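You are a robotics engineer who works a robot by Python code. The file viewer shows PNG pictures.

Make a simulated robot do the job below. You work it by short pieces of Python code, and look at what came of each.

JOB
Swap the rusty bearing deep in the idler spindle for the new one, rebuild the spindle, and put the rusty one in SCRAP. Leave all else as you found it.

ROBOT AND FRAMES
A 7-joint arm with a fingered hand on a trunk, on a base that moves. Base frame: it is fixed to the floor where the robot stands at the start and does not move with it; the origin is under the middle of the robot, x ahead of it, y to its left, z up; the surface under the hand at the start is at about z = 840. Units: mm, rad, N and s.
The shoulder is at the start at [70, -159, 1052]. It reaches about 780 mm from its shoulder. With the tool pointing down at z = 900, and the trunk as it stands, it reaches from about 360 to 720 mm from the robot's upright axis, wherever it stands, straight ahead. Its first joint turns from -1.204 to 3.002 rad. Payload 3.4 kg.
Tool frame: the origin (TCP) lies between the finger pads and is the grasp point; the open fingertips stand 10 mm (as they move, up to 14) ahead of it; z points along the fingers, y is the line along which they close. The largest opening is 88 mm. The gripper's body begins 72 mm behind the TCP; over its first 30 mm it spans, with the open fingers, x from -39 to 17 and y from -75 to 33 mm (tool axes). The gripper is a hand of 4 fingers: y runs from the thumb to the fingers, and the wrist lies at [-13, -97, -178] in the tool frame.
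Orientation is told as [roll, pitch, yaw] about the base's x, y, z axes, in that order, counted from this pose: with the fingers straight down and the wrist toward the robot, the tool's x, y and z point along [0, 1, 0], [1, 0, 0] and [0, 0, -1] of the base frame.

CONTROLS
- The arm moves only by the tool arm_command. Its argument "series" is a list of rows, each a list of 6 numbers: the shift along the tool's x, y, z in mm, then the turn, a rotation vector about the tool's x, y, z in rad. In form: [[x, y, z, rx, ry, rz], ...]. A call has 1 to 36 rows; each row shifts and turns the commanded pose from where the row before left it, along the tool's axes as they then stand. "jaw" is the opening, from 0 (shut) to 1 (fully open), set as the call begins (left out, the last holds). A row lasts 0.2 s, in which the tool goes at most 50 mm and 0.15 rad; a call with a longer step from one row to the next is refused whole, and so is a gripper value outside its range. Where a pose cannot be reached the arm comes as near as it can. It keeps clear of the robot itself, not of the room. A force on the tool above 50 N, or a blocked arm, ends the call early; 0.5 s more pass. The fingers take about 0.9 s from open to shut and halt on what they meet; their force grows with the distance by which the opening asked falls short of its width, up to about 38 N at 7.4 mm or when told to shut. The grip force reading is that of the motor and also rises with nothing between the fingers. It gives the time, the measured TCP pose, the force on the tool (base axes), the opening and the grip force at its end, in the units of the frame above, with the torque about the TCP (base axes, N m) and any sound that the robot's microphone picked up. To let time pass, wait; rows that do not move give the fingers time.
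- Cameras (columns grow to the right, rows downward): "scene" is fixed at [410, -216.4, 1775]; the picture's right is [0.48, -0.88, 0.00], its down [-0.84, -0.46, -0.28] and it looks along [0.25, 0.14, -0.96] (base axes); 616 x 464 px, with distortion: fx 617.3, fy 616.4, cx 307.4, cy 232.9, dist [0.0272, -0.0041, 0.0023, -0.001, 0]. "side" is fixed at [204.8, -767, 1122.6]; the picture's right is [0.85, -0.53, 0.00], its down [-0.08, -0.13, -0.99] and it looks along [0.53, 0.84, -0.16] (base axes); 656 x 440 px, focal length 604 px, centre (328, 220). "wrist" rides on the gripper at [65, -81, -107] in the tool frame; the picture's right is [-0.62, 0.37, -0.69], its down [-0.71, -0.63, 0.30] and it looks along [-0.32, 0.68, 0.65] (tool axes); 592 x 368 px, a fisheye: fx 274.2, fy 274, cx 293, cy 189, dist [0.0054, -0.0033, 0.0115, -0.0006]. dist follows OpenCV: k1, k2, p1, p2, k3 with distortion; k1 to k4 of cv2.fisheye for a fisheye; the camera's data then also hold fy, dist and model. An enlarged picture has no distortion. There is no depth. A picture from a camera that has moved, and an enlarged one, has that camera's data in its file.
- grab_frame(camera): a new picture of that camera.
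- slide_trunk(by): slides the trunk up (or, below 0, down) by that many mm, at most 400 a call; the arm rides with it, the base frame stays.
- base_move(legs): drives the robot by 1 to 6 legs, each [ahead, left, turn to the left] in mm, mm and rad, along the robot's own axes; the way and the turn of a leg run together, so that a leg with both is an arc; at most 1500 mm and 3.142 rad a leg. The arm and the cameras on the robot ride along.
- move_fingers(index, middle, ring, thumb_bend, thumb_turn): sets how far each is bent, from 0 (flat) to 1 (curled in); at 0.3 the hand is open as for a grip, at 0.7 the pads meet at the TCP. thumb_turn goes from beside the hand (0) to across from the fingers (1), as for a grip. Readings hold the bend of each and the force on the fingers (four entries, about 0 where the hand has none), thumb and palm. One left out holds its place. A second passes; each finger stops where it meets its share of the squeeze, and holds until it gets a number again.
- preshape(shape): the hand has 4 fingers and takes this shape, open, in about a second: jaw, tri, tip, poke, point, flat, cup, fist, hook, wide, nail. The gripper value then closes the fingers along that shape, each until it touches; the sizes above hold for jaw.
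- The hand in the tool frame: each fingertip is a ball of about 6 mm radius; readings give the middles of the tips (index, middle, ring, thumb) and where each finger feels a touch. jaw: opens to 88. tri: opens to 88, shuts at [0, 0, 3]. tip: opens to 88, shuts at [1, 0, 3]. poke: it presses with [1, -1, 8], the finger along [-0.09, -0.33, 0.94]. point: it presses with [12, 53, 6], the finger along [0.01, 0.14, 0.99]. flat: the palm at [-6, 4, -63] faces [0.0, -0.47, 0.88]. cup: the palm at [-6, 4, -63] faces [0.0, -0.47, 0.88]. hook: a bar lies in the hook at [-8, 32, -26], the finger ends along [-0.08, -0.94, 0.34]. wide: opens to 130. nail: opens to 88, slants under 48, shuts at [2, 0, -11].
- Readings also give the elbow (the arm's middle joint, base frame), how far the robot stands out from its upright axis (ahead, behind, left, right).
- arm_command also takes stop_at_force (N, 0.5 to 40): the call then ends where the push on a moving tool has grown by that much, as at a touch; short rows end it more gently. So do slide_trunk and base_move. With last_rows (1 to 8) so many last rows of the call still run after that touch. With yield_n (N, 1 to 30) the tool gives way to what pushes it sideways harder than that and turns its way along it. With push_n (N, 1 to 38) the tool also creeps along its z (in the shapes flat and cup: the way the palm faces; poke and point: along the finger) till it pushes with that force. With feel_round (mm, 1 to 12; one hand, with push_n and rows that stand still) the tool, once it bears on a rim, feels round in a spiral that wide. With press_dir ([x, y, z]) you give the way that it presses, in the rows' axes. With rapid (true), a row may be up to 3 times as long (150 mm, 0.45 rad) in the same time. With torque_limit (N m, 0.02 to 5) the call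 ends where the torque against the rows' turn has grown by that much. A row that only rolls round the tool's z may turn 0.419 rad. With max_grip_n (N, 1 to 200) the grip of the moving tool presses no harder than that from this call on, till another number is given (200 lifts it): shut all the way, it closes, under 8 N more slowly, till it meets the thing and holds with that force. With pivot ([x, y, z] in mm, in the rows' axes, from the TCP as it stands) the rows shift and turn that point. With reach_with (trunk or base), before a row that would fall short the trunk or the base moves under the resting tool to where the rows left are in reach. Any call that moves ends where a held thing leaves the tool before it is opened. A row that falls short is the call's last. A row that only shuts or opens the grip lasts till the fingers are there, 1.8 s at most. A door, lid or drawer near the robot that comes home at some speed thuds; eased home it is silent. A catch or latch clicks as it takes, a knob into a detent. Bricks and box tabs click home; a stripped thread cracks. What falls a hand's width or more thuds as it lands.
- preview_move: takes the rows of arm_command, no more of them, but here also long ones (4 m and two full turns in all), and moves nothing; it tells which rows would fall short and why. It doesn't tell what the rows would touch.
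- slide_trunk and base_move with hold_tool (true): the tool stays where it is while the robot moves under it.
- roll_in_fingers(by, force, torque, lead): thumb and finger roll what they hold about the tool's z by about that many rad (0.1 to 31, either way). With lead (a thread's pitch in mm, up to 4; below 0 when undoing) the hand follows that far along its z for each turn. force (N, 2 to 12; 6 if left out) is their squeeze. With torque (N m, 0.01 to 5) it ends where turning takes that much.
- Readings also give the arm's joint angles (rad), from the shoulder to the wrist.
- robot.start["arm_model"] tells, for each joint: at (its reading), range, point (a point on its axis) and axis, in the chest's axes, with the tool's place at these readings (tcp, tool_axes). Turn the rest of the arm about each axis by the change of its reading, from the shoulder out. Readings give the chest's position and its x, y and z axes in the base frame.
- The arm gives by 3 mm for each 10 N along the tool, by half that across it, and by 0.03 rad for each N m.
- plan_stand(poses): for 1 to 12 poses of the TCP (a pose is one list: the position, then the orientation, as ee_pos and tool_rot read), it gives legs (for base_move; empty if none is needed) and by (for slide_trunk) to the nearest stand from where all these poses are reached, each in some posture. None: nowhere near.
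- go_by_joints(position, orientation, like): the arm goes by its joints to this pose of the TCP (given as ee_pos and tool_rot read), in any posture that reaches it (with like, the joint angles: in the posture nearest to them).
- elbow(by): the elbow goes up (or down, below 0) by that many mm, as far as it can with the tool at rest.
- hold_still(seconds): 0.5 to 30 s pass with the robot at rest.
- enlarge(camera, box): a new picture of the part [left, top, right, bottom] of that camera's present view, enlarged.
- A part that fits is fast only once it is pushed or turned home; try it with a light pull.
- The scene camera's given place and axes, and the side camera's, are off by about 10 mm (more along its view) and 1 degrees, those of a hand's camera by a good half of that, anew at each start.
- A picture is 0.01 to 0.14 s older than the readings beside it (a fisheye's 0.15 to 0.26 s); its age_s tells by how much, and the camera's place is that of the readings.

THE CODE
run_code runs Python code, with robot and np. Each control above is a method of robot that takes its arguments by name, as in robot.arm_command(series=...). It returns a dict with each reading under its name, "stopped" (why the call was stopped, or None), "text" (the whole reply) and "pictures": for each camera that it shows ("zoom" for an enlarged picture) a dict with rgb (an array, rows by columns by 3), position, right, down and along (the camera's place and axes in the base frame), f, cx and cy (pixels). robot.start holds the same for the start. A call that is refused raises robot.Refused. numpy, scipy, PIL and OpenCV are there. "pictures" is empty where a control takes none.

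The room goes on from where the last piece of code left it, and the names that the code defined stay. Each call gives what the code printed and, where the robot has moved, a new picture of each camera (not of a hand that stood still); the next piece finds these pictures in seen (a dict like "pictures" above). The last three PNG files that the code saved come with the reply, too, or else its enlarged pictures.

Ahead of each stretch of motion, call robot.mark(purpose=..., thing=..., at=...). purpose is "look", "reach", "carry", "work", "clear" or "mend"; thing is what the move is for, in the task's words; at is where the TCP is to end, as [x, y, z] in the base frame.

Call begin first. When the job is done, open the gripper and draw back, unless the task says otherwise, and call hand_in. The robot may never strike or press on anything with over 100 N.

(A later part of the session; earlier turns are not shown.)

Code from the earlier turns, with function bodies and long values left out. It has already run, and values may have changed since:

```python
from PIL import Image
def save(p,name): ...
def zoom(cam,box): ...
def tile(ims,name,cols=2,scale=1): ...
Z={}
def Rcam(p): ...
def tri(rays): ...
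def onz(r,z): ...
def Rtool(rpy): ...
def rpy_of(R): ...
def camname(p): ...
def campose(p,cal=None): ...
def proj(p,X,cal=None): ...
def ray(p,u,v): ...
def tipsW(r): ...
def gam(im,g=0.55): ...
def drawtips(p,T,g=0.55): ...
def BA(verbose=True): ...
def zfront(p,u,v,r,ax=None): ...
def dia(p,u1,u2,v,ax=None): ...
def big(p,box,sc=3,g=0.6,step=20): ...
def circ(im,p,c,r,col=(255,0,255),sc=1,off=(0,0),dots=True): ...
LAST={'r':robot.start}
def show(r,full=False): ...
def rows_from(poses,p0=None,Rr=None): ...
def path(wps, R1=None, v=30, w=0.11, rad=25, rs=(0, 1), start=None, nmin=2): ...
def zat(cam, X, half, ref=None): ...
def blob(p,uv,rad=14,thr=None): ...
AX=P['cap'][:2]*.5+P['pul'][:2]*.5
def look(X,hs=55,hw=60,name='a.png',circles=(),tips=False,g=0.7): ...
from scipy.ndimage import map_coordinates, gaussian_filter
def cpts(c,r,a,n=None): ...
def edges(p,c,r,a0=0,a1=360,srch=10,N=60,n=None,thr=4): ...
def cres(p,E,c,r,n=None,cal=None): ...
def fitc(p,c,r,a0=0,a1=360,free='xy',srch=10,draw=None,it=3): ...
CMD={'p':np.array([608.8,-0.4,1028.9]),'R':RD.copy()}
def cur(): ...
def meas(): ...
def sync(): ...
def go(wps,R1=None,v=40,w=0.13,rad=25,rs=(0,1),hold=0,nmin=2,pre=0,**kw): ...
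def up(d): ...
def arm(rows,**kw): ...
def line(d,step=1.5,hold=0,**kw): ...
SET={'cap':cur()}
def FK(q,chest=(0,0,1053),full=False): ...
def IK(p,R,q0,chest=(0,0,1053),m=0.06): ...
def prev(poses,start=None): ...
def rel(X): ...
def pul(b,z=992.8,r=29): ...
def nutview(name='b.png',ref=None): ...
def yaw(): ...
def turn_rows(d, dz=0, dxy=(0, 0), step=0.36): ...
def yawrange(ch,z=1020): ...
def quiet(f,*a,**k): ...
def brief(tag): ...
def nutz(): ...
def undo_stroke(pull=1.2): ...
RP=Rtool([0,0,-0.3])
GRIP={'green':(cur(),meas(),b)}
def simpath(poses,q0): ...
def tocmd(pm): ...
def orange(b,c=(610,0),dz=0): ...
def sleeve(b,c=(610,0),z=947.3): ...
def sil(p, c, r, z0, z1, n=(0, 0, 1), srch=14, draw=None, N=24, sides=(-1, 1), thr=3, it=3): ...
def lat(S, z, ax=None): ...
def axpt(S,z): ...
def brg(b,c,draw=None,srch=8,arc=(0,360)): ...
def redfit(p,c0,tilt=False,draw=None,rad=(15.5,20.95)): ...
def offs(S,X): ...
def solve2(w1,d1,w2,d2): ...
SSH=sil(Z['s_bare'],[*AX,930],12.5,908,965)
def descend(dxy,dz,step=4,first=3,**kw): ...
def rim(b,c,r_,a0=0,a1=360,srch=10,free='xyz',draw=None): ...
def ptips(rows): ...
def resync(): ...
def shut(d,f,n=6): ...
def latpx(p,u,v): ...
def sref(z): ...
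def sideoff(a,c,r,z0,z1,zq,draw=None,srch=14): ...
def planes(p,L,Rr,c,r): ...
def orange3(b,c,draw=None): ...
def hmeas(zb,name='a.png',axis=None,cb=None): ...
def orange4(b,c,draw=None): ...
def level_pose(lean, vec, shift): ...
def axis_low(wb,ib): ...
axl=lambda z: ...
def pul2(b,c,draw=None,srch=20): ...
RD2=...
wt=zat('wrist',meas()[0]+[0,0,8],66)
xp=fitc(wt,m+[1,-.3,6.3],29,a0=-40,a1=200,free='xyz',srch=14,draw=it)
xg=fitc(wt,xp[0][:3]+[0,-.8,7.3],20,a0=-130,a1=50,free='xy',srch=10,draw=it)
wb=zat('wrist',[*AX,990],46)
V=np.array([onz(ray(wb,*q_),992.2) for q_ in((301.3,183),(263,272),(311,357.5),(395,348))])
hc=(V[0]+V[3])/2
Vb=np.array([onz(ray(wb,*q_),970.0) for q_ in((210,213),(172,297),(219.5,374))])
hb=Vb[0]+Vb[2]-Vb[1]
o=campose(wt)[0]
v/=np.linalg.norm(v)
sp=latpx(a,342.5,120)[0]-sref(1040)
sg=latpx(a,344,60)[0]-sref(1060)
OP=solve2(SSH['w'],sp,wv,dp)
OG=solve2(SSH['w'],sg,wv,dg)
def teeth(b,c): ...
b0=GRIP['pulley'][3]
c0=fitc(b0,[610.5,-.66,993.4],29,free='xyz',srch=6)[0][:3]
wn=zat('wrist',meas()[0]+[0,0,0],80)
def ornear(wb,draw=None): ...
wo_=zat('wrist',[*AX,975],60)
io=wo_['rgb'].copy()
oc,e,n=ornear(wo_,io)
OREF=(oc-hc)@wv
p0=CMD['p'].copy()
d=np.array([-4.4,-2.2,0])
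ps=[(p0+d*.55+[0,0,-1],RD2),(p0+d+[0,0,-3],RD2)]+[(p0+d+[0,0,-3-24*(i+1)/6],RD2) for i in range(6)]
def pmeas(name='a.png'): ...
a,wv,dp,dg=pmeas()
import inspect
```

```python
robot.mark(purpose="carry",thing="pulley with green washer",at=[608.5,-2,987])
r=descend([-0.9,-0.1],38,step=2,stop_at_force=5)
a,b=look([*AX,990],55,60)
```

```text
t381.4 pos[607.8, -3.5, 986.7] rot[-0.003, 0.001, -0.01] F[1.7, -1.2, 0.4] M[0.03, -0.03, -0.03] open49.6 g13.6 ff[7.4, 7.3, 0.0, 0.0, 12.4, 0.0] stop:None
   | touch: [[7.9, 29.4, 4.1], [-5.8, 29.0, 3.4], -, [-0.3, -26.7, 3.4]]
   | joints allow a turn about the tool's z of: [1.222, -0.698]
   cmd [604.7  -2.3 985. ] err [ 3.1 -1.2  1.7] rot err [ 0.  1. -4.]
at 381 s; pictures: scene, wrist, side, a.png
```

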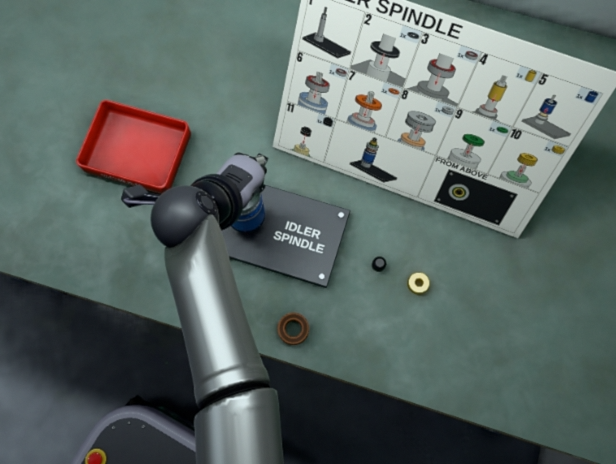

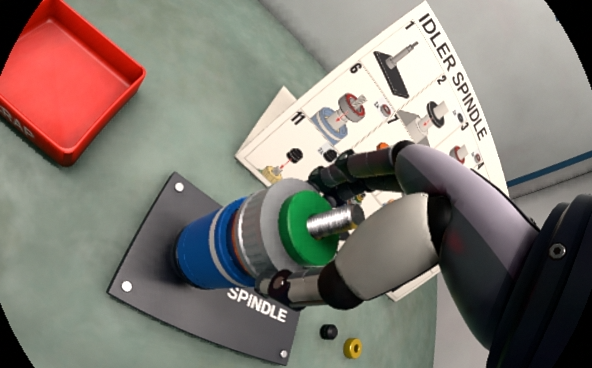

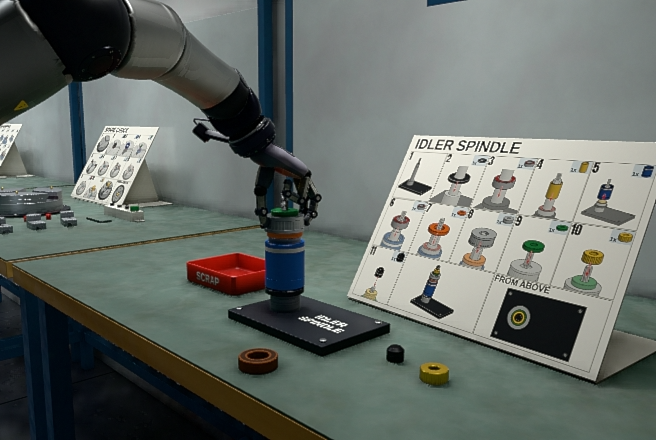

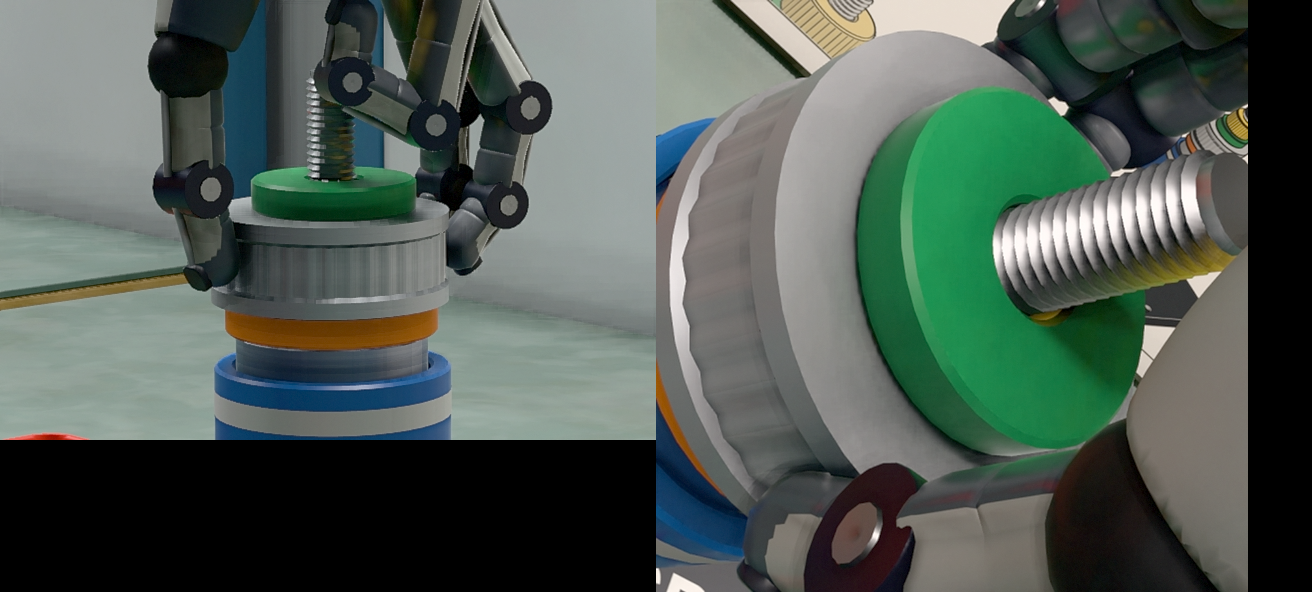

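```python
n=zoom('side',[235,178,345,252])
print(n['rgb'].shape,Z['s_top']['rgb'].shape)
tile([big(Z['s_top'],(190,130,410,400),3),big(n,(190,130,410,400),3)],'a.png')
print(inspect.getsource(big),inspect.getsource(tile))
```

```text
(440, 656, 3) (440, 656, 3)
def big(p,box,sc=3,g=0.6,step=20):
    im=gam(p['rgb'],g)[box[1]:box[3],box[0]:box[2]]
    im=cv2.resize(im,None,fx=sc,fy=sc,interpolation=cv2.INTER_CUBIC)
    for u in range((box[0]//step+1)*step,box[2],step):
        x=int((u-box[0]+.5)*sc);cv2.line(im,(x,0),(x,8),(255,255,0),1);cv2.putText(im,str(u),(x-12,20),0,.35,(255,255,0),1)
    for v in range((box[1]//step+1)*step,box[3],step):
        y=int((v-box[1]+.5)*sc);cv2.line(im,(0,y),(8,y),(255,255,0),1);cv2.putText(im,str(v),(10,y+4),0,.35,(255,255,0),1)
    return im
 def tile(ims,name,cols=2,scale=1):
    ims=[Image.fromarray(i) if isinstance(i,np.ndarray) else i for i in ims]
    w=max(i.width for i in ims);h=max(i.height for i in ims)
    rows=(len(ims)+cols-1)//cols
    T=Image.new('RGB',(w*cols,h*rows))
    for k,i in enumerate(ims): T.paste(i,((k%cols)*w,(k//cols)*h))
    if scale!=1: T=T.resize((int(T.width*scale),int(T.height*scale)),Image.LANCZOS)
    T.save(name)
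at 381 s; pictures: a.png
```

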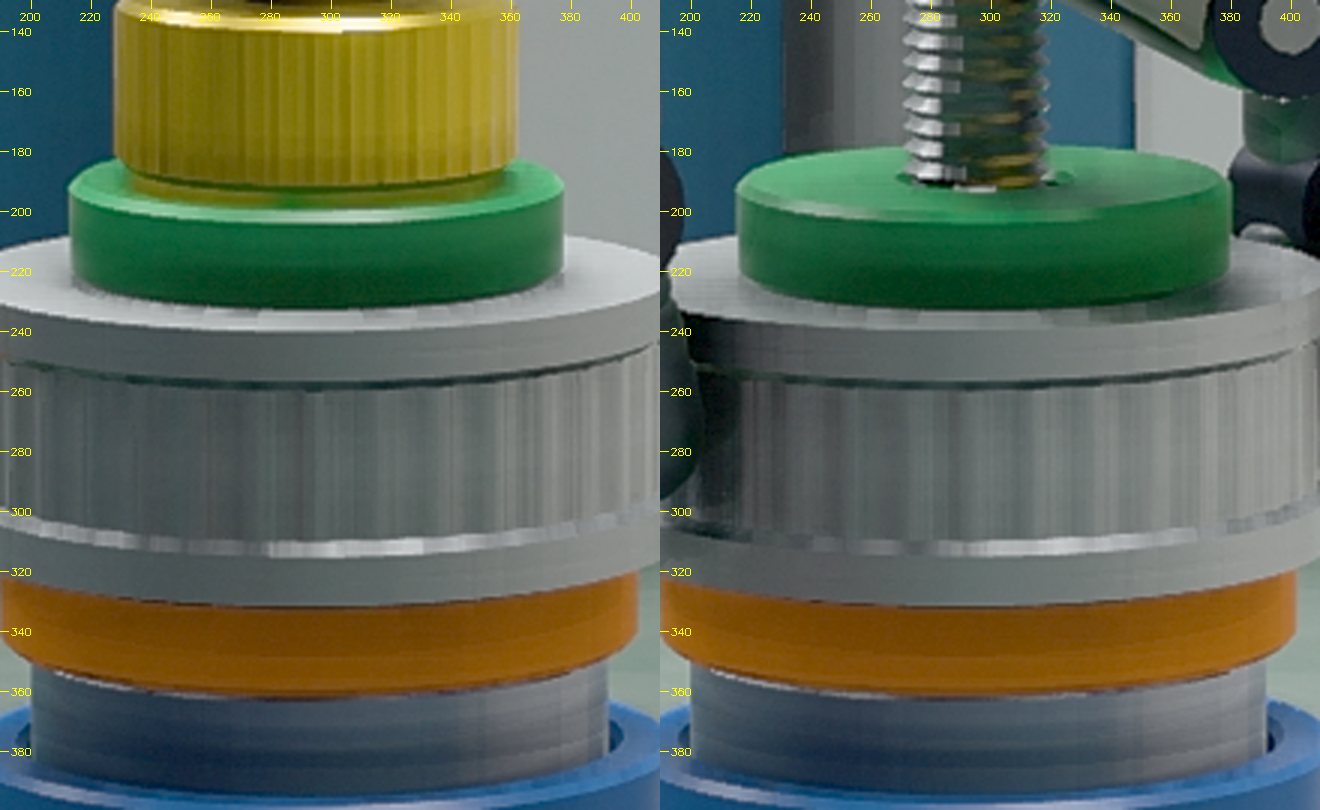

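```python
print(type(Z['nut_set']), type(Z['nut_free']), type(Z['nut_above']), type(Z['cap_set']))
for k in ['nut_set','nut_free','nut_above','cap_set','s4','w4','s3','w3']:
    v=Z[k]
    if isinstance(v,dict): print(k,v['rgb'].shape,v['position'],v['f'])
    else: print(k,[ (x['rgb'].shape,x['position'],x['f']) if isinstance(x,dict) else x for x in v])
a=zat('side',[653,-280,848],55);c=zat('scene',[653,-280,848],40)
ims=[gam(a['rgb'],.7),gam(c['rgb'],.7)]
v=Z['nut_set']
ims+=[gam(x['rgb'],.7) for x in (v if not isinstance(v,dict) else [v]) if isinstance(x,dict)]
tile(ims,'a.png')
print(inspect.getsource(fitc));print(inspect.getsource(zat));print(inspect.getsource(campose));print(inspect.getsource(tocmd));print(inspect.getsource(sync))
```

```text
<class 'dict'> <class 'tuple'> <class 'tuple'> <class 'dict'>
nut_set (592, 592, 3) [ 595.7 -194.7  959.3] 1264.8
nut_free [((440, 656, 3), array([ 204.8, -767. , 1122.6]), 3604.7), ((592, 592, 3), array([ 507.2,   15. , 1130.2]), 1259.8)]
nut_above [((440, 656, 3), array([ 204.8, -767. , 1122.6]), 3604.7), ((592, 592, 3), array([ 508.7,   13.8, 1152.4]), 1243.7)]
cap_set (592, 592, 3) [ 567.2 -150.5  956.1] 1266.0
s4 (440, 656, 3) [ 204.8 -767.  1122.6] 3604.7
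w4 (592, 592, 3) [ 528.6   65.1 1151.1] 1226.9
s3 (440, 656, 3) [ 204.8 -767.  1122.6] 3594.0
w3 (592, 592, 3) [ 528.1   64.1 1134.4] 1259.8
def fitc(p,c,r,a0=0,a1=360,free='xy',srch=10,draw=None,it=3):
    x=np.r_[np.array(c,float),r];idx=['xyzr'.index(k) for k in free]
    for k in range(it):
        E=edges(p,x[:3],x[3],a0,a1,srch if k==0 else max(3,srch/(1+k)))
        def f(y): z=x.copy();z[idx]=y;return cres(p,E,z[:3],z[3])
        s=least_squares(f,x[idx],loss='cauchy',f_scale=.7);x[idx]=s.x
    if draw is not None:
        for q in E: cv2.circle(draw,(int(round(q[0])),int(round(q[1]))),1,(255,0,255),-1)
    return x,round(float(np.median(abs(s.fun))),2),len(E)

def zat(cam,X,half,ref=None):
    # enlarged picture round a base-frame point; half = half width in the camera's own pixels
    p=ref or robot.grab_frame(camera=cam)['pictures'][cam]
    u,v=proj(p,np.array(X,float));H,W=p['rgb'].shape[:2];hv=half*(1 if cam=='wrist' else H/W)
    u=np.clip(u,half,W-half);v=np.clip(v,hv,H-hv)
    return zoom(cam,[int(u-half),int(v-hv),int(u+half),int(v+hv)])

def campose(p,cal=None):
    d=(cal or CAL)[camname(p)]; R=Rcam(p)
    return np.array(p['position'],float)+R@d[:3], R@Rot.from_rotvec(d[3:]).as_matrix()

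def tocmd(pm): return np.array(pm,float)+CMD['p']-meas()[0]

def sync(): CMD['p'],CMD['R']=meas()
at 381 s; pictures: a.png
```

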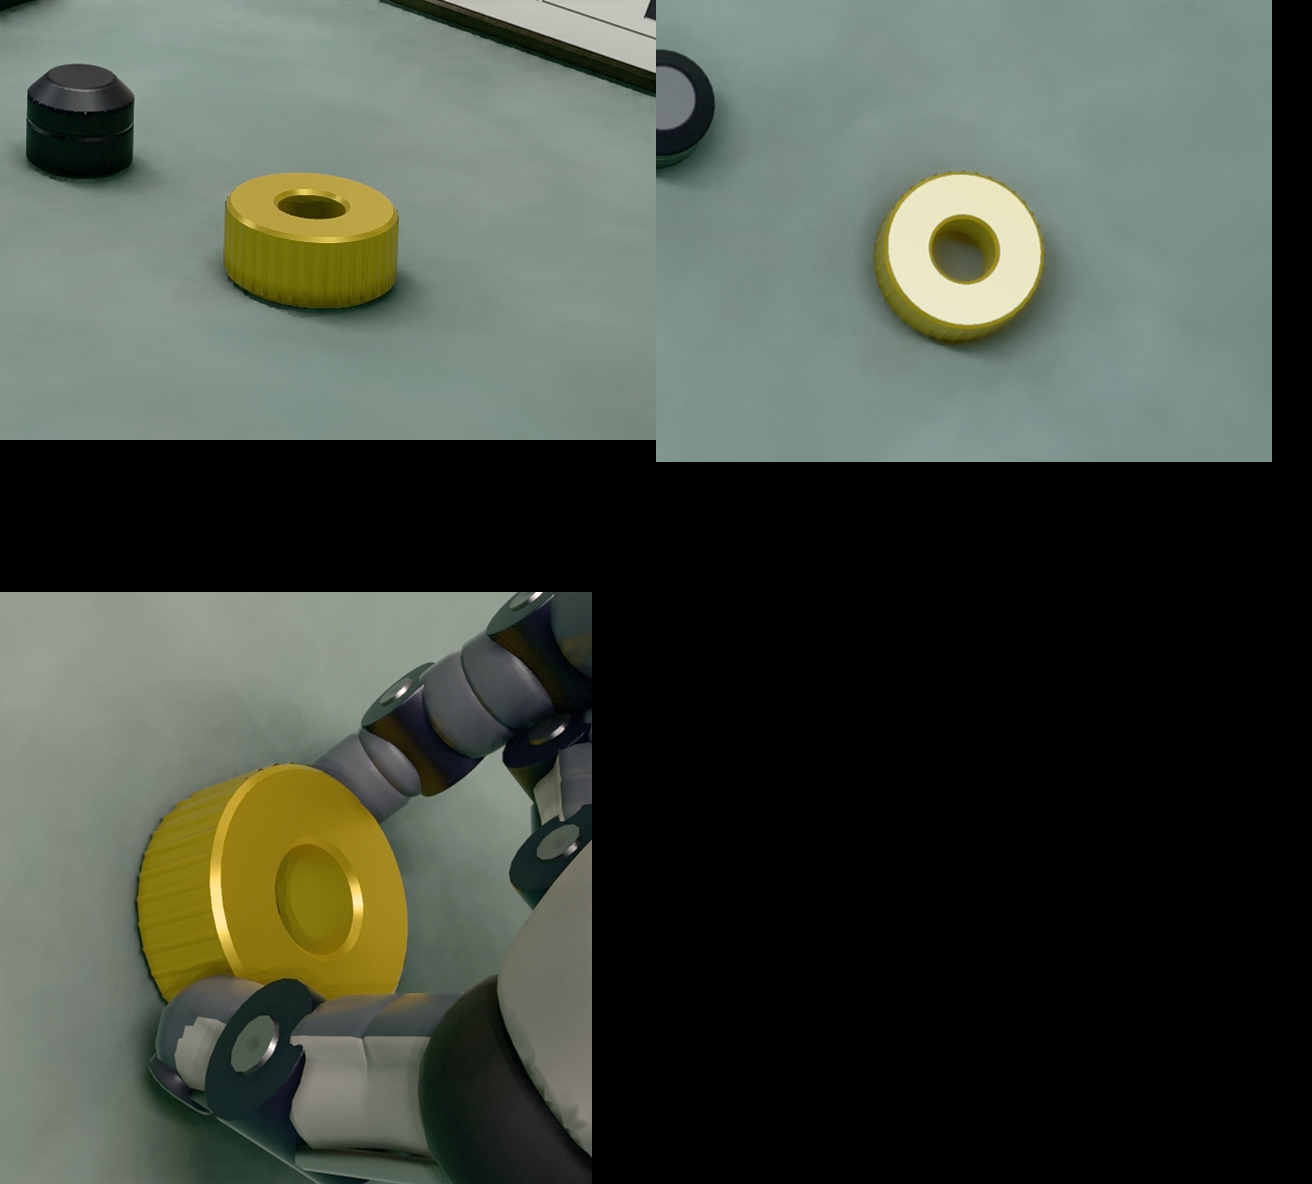

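```python
p=Z['nut_set'];im=p['rgb'].copy()
print(campose(p)[0])
for guess in [(653,-280,854)]:
    x=fitc(p,guess,15.2,a0=0,a1=360,free='xy',srch=30,draw=im,it=4);print(x)
ic=c['rgb'].copy()
x2=fitc(c,(653,-280,854),15.2,free='xyr',srch=25,draw=ic,it=4);print(x2)
circ(im,p,x[0][:3],15.2);circ(im,p,x[0][:3],6.8)
tile([im,ic],'a.png')
# measured pose at the time of the nut_set picture
R=SET['nut'][1];print('tcp then',np.array(p['position'])-R@np.array([65,-81,-107]))
```

```text
[ 591.92 -191.27  955.43]
(array([ 651.84, -279.04,  854.  ,   15.2 ]), 1.58, 47)
(array([ 648.5 , -279.31,  854.  ,   15.18]), 0.05, 60)
tcp then [ 653.87 -280.73  852.3 ]
at 381 s; pictures: a.png
```

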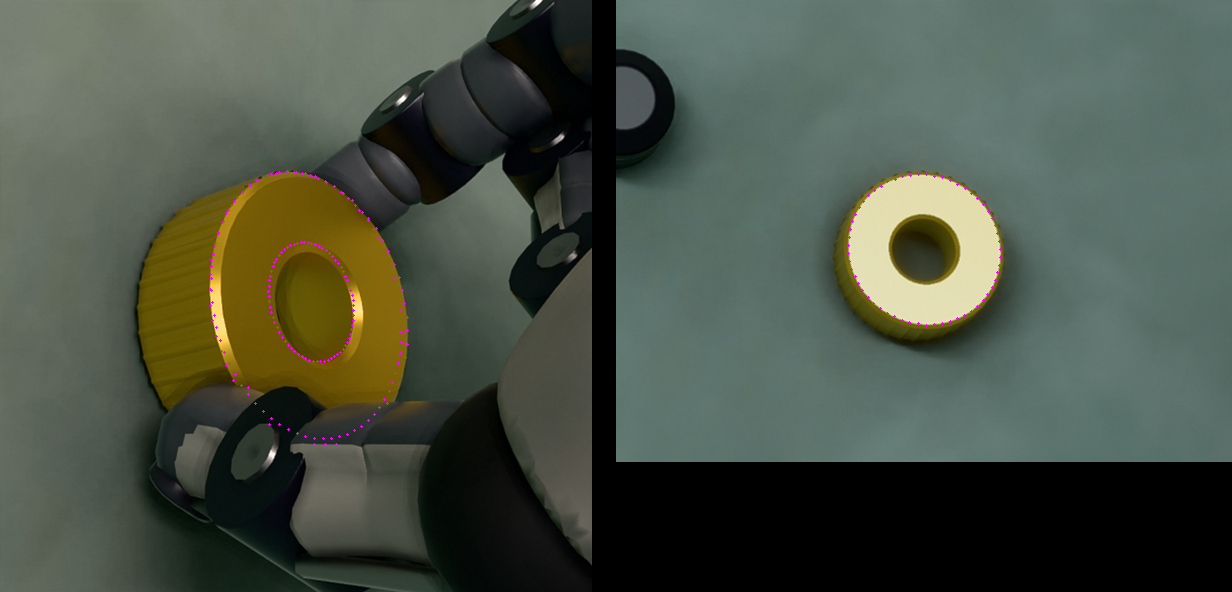

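```python
robot.mark(purpose="clear",thing="pulley with green washer",at=[608,-2,1055])
r=arm([[0]*6],jaw=0.88)
robot.mark(purpose="reach",thing="nut",at=[653.5,-280.5,852.5])
p0=cur()[0]
r=go([p0+[0,0,78],[640,-200,1040],[651,-280,950],[651,-280,905]],R1=RP,v=42,rad=[22,70,40],rs=(0.2,0.9))
r=show(robot.preshape(shape='tip'))
a,b=look([652,-280,860],55,60,tips=True)
```

```text
t382.7 pos[607.7, -1.0, 984.9] rot[-0.003, 0.003, -0.01] F[-0.1, 1.0, -0.6] M[0.01, -0.01, 0.0] open79.2 g0.1 ff[0.0, 0.2, 0.0, 0.1, 0.1, 0.0] stop:None
   | mean force: [1.17, -0.57, 0.93]
   | joints allow a turn about the tool's z of: [1.222, -0.698]
   cmd [604.7  -2.3 985. ] err [ 3.   1.3 -0.1] rot err [ 0.  3. -4.]
t386.0 pos[653.5, -280.4, 903.9] rot[0.0, 0.007, -0.298] F[-0.2, 0.7, 0.5] M[0.0, -0.01, 0.0] open79.2 g0.1 ff[0.0, 0.0, 0.0, 0.0, 0.0, 0.1] stop:None
   | joints allow a turn about the tool's z of: [1.222, -0.349]
   cmd [ 651. -280.  905.] err [ 2.5 -0.4 -1.1] rot err [2.1 6.7 2. ]
t386.9 pos[653.5, -281.0, 904.3] rot[0.0, 0.007, -0.298] F[-0.1, 0.6, 0.2] M[0.05, 0.06, 0.03] open85.1 g0.0 ff[0.0, 0.0, 0.0, 0.0, 0.0, 0.0] stop:None
at 387 s; pictures: scene, wrist, side, a.png
```

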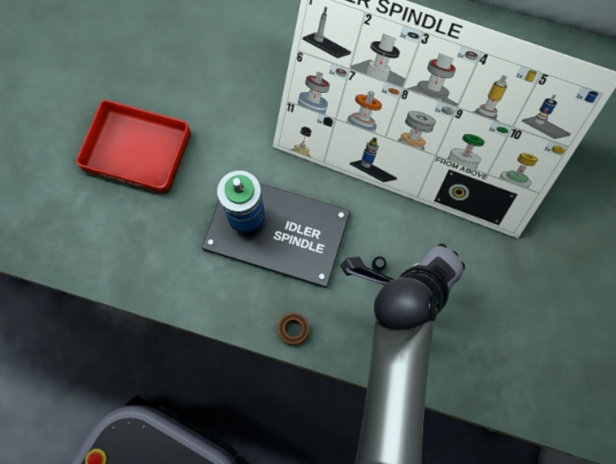

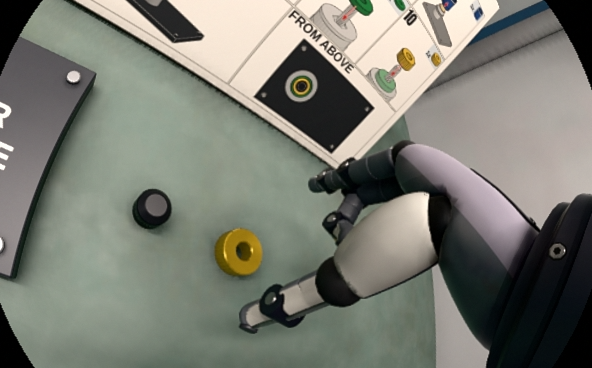

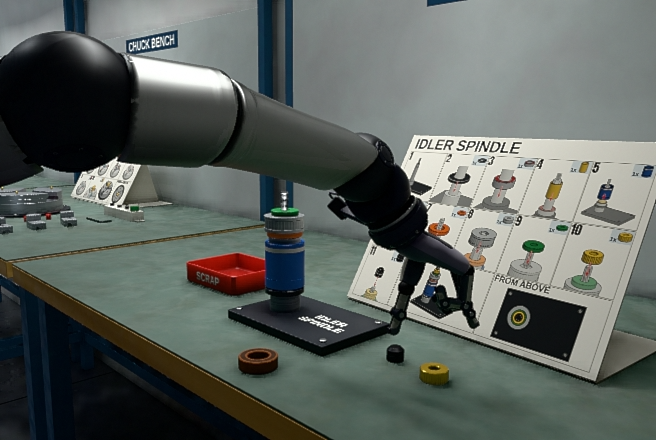

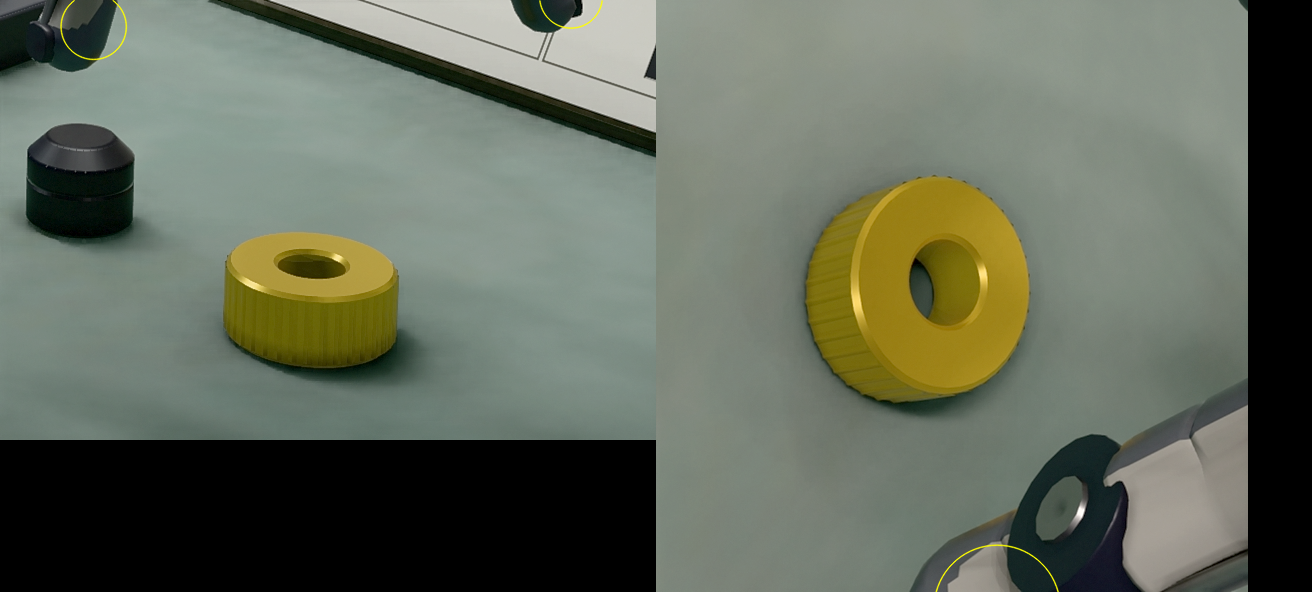

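```python
im=b['rgb'].copy()
x=fitc(b,(652,-279.5,854),15.6,free='xy',srch=14,draw=im,it=4);print(x)
x3=fitc(b,x[0][:3],6.8,free='xyr',srch=8,draw=im,it=3);print(x3)
xb=fitc(b,[*x[0][:2],841],16.2,a0=60,a1=200,free='z',srch=10,draw=im,it=3);print(xb)
Image.fromarray(im).resize((1184,1184)).save('a.png')
```

```text
(array([ 651.03, -278.84,  854.  ,   15.6 ]), 0.53, 56)
(array([ 650.96, -279.01,  854.  ,    6.31]), 0.05, 60)
(array([ 651.03, -278.84,  842.53,   16.2 ]), 0.5, 60)
at 387 s; pictures: a.png
```

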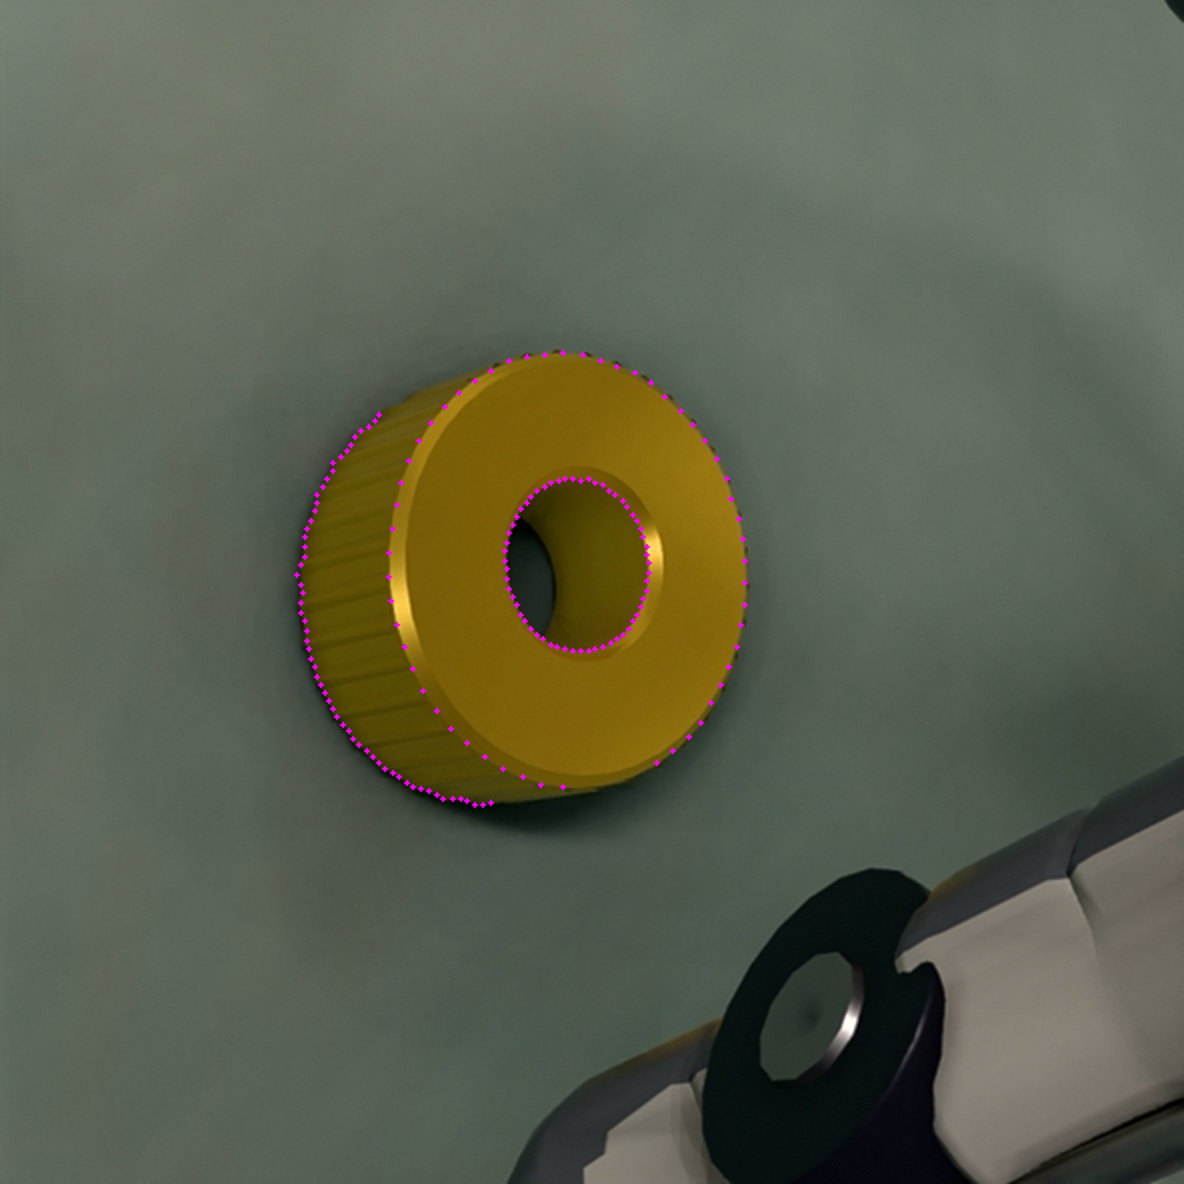

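```python
T=tocmd([651.8,-279.7,852.8]);print(T)
Rn=Rtool([0,-0.003,-0.3])
r=go([T+[0,0,14],T],R1=Rn,v=14,rad=8,jaw=0.52)
a,b=look([652,-280,855],55,60,tips=True)
im=b['rgb'].copy()
x3=fitc(b,(651,-279,854),6.31,free='xy',srch=12,draw=im,it=3);print(x3, rel(x3[0][:3]))
print(tipsW(LAST['r']))
```

```text
[ 649.3 -278.7  853.5]
t388.5 pos[652.4, -277.7, 854.1] rot[-0.001, -0.005, -0.298] F[-0.4, -0.2, -0.2] M[-0.03, -0.01, 0.03] open44.5 g0.1 ff[0.1, 0.0, 0.0, 0.0, 0.0, 0.0] stop:None
   | joints allow a turn about the tool's z of: [1.222, -0.349]
   cmd [ 649.3 -278.7  853.5] err [3.1 1.  0.6] rot err [-1.5 -1.6  2. ]
(array([ 650.49, -277.24,  854.  ,    6.31]), 0.69, 60) [-0.12 -1.96  0.09]
[[ 679.86 -286.45  851.24]
 [ 646.78 -284.09  893.99]
 [ 640.06 -295.62  900.29]
 [ 624.38 -269.2   850.55]]
at 389 s; pictures: scene, wrist, side, a.png
```

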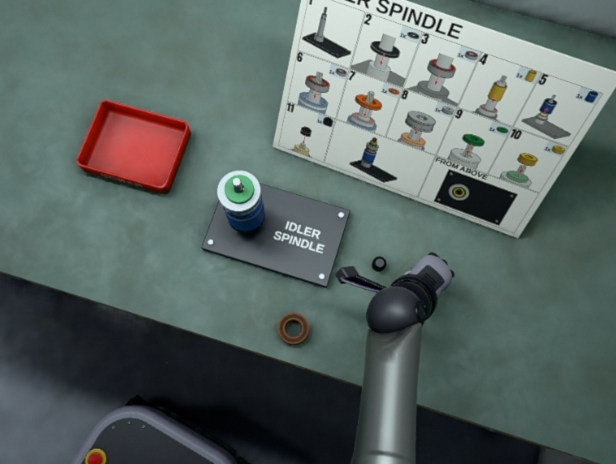

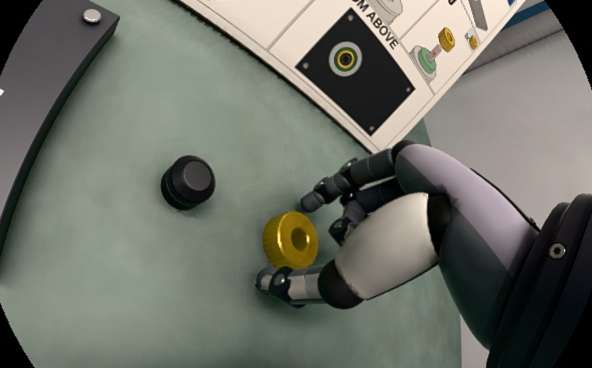

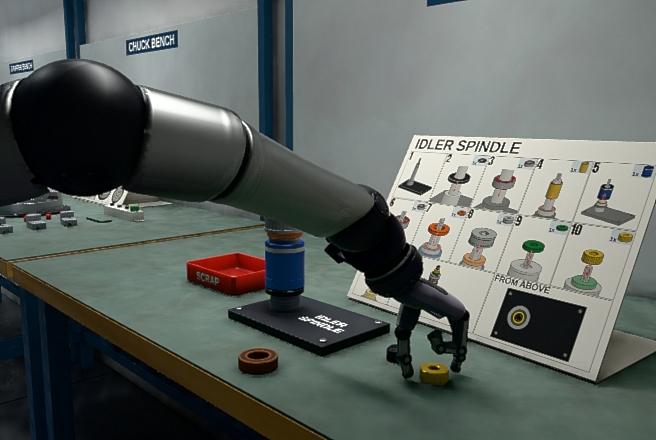

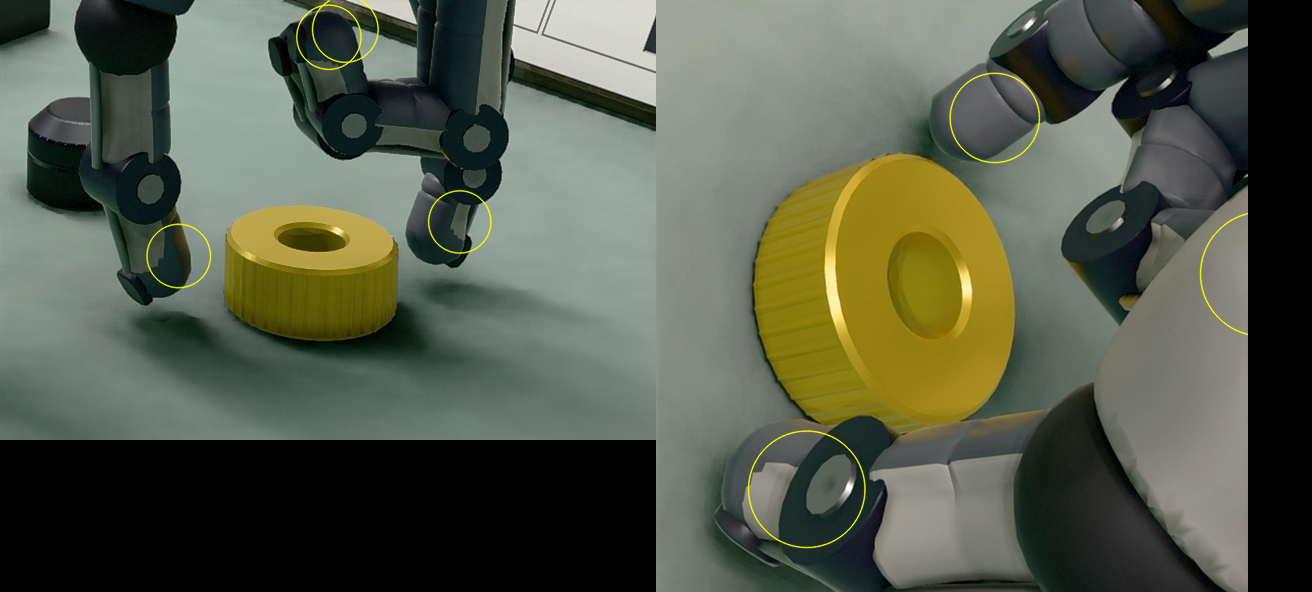

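```python
def nutfit(b,c,draw=None,srch=12):
    # joint fit of the top face's outer rim (far side silhouette), the bore's lip
    x=fitc(b,c,15.7,a0=-120,a1=150,free='xyz',srch=srch,draw=draw,it=4);return x
def trel(p,X,R):
    tcp=np.array(p['position'])-R@np.array([65,-81,-107]);return R.T@(np.array(X)-tcp)
for nm,pp,c0,R_ in [('now',b,(650.5,-277.5,854),meas()[1]),('set',Z['nut_set'],(651.8,-279,854),SET['nut'][1])]:
    im=pp['rgb'].copy()
    x=fitc(pp,c0,15.7,a0=-120,a1=150,free='xy',srch=12,draw=im,it=4)
    x3=fitc(pp,x[0][:3],7.3,free='xyr',srch=7,draw=im,it=3)
    print(nm,x,x3,trel(pp,x[0][:3],R_))
    Image.fromarray(im).save(nm+'.png')
tile([np.array(Image.open('now.png')),np.array(Image.open('set.png'))],'a.png')
import os;os.remove('now.png');os.remove('set.png')
```

```text
now (array([ 650.41, -277.27,  854.  ,   15.7 ]), 0.53, 60) (array([ 650.95, -277.97,  854.  ,    7.01]), 0.27, 40) [-0.83 -1.33 -1.53]
set (array([ 651.49, -279.52,  854.  ,   15.7 ]), 0.38, 58) (array([ 651.25, -279.34,  854.  ,    6.5 ]), 0.28, 27) [ 0.45 -2.64 -1.7 ]
at 389 s; pictures: a.png
```

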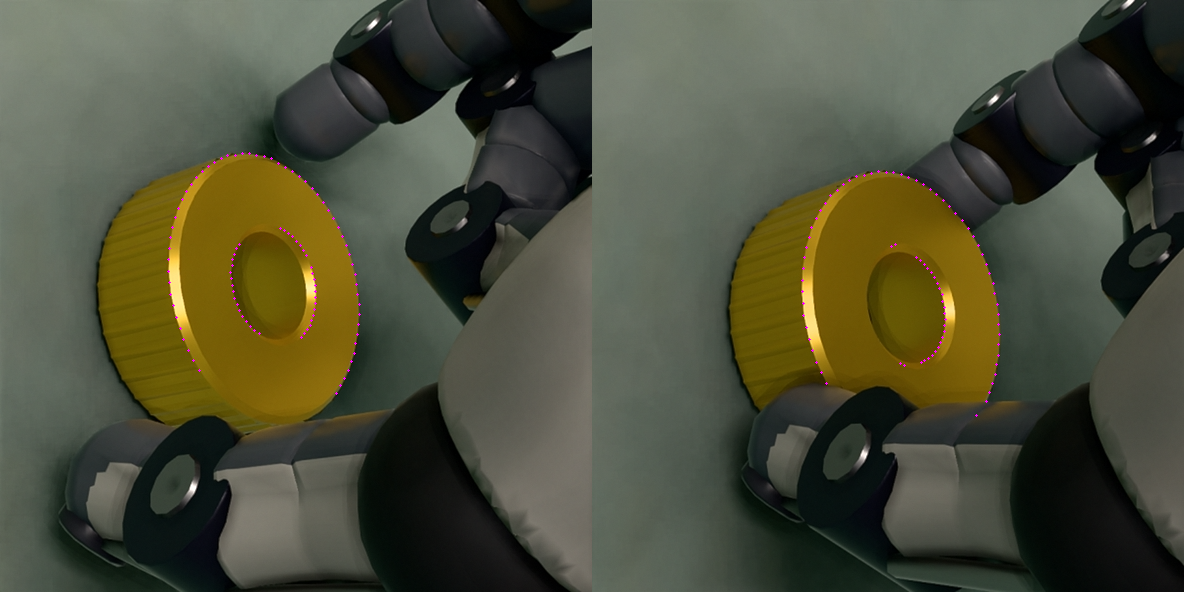

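```python
r=shut([0,-1.0,-1.3],10)
a,b=look([652,-280,855],55,60)
```

```text
t390.5 pos[651.8, -278.9, 851.6] rot[0.001, -0.005, -0.298] F[-0.5, -0.3, -0.1] M[-0.03, 0.02, 0.03] open25.6 g9.8 ff[8.8, 0.0, 0.0, 0.0, 8.9, 0.0] stop:None
   | mean force: [0.36, 0.04, 0.04]
   | touch: [[-0.2, 16.4, 3.4], -, -, [0.4, -14.7, 3.3]]
   | joints allow a turn about the tool's z of: [1.222, -0.349]
   cmd [ 649.3 -279.7  852.2] err [ 2.5  0.8 -0.6] rot err [ 0.4 -2.2  2. ]
at 390 s; pictures: scene, wrist, side, a.png
```

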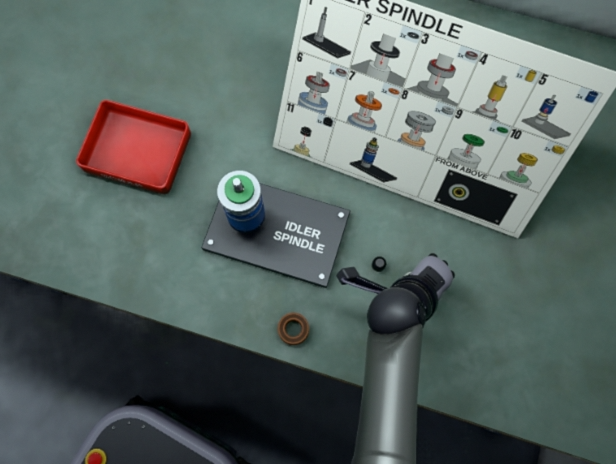

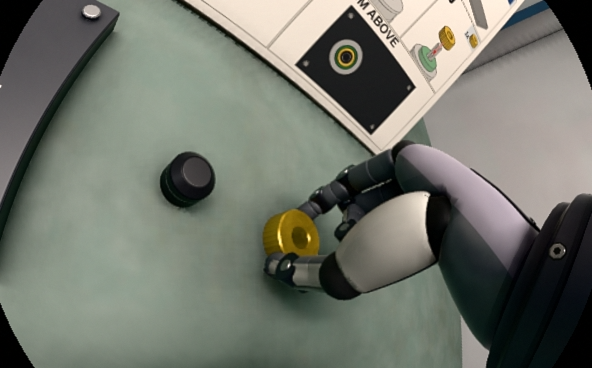

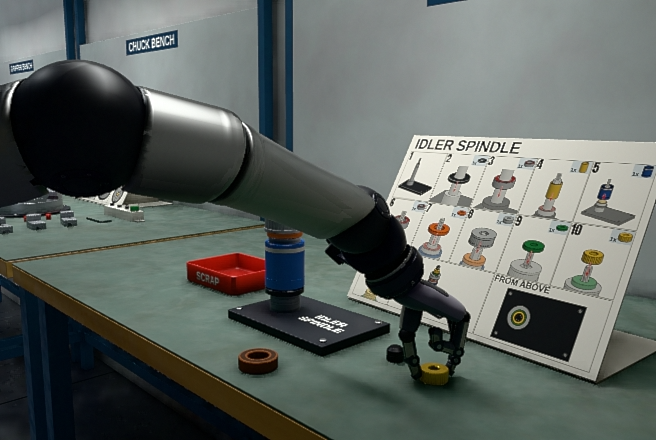

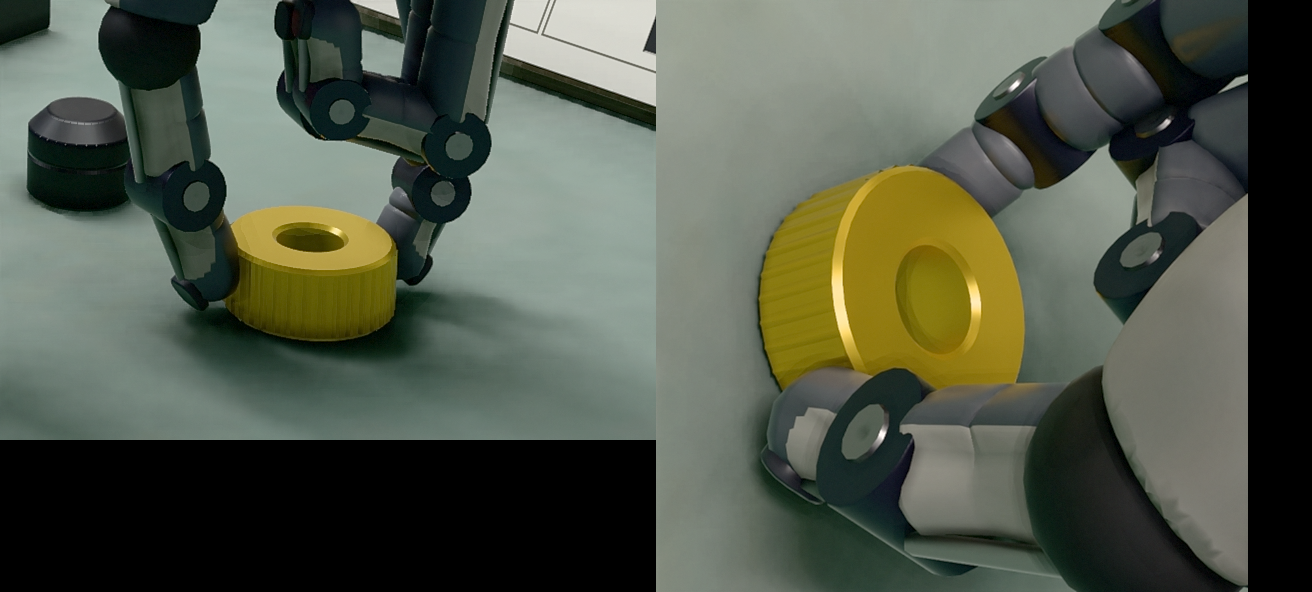

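```python
robot.mark(purpose="carry",thing="nut",at=[609.8,-1,1021])
p0=cur()[0]
RYH=Rtool([0,0,0.52])
r=go([p0+[0,0,60],[635,-190,1040],[606.8,-1,1080],[606.8,-1,1043]],R1=RYH,v=36,rad=[35,80,30],rs=(0.08,0.85))
a,b=look([*AX,1030],55,60)
ra,rb=Z['nut_above']
tile([gam(a['rgb'],.7),gam(b['rgb'],.7),gam(ra['rgb'],.7),gam(rb['rgb'],.7)],'a.png')
```

```text
t394.4 pos[608.2, -0.6, 1041.8] rot[0.004, 0.004, 0.522] F[0.7, -1.0, -0.1] M[0.01, 0.0, -0.01] open25.8 g10.3 ff[8.9, 0.1, 0.0, 0.1, 8.9, 0.0] stop:None
   | touch: [[0.8, 16.0, 3.6], -, -, [0.8, -15.1, 2.0]]
   | joints allow a turn about the tool's z of: [1.571, 0.0]
   cmd [ 606.8   -1.  1043. ] err [ 1.4  0.4 -1.2] rot err [1.5 5.5 2. ]
at 394 s; pictures: scene, wrist, side, a.png
```

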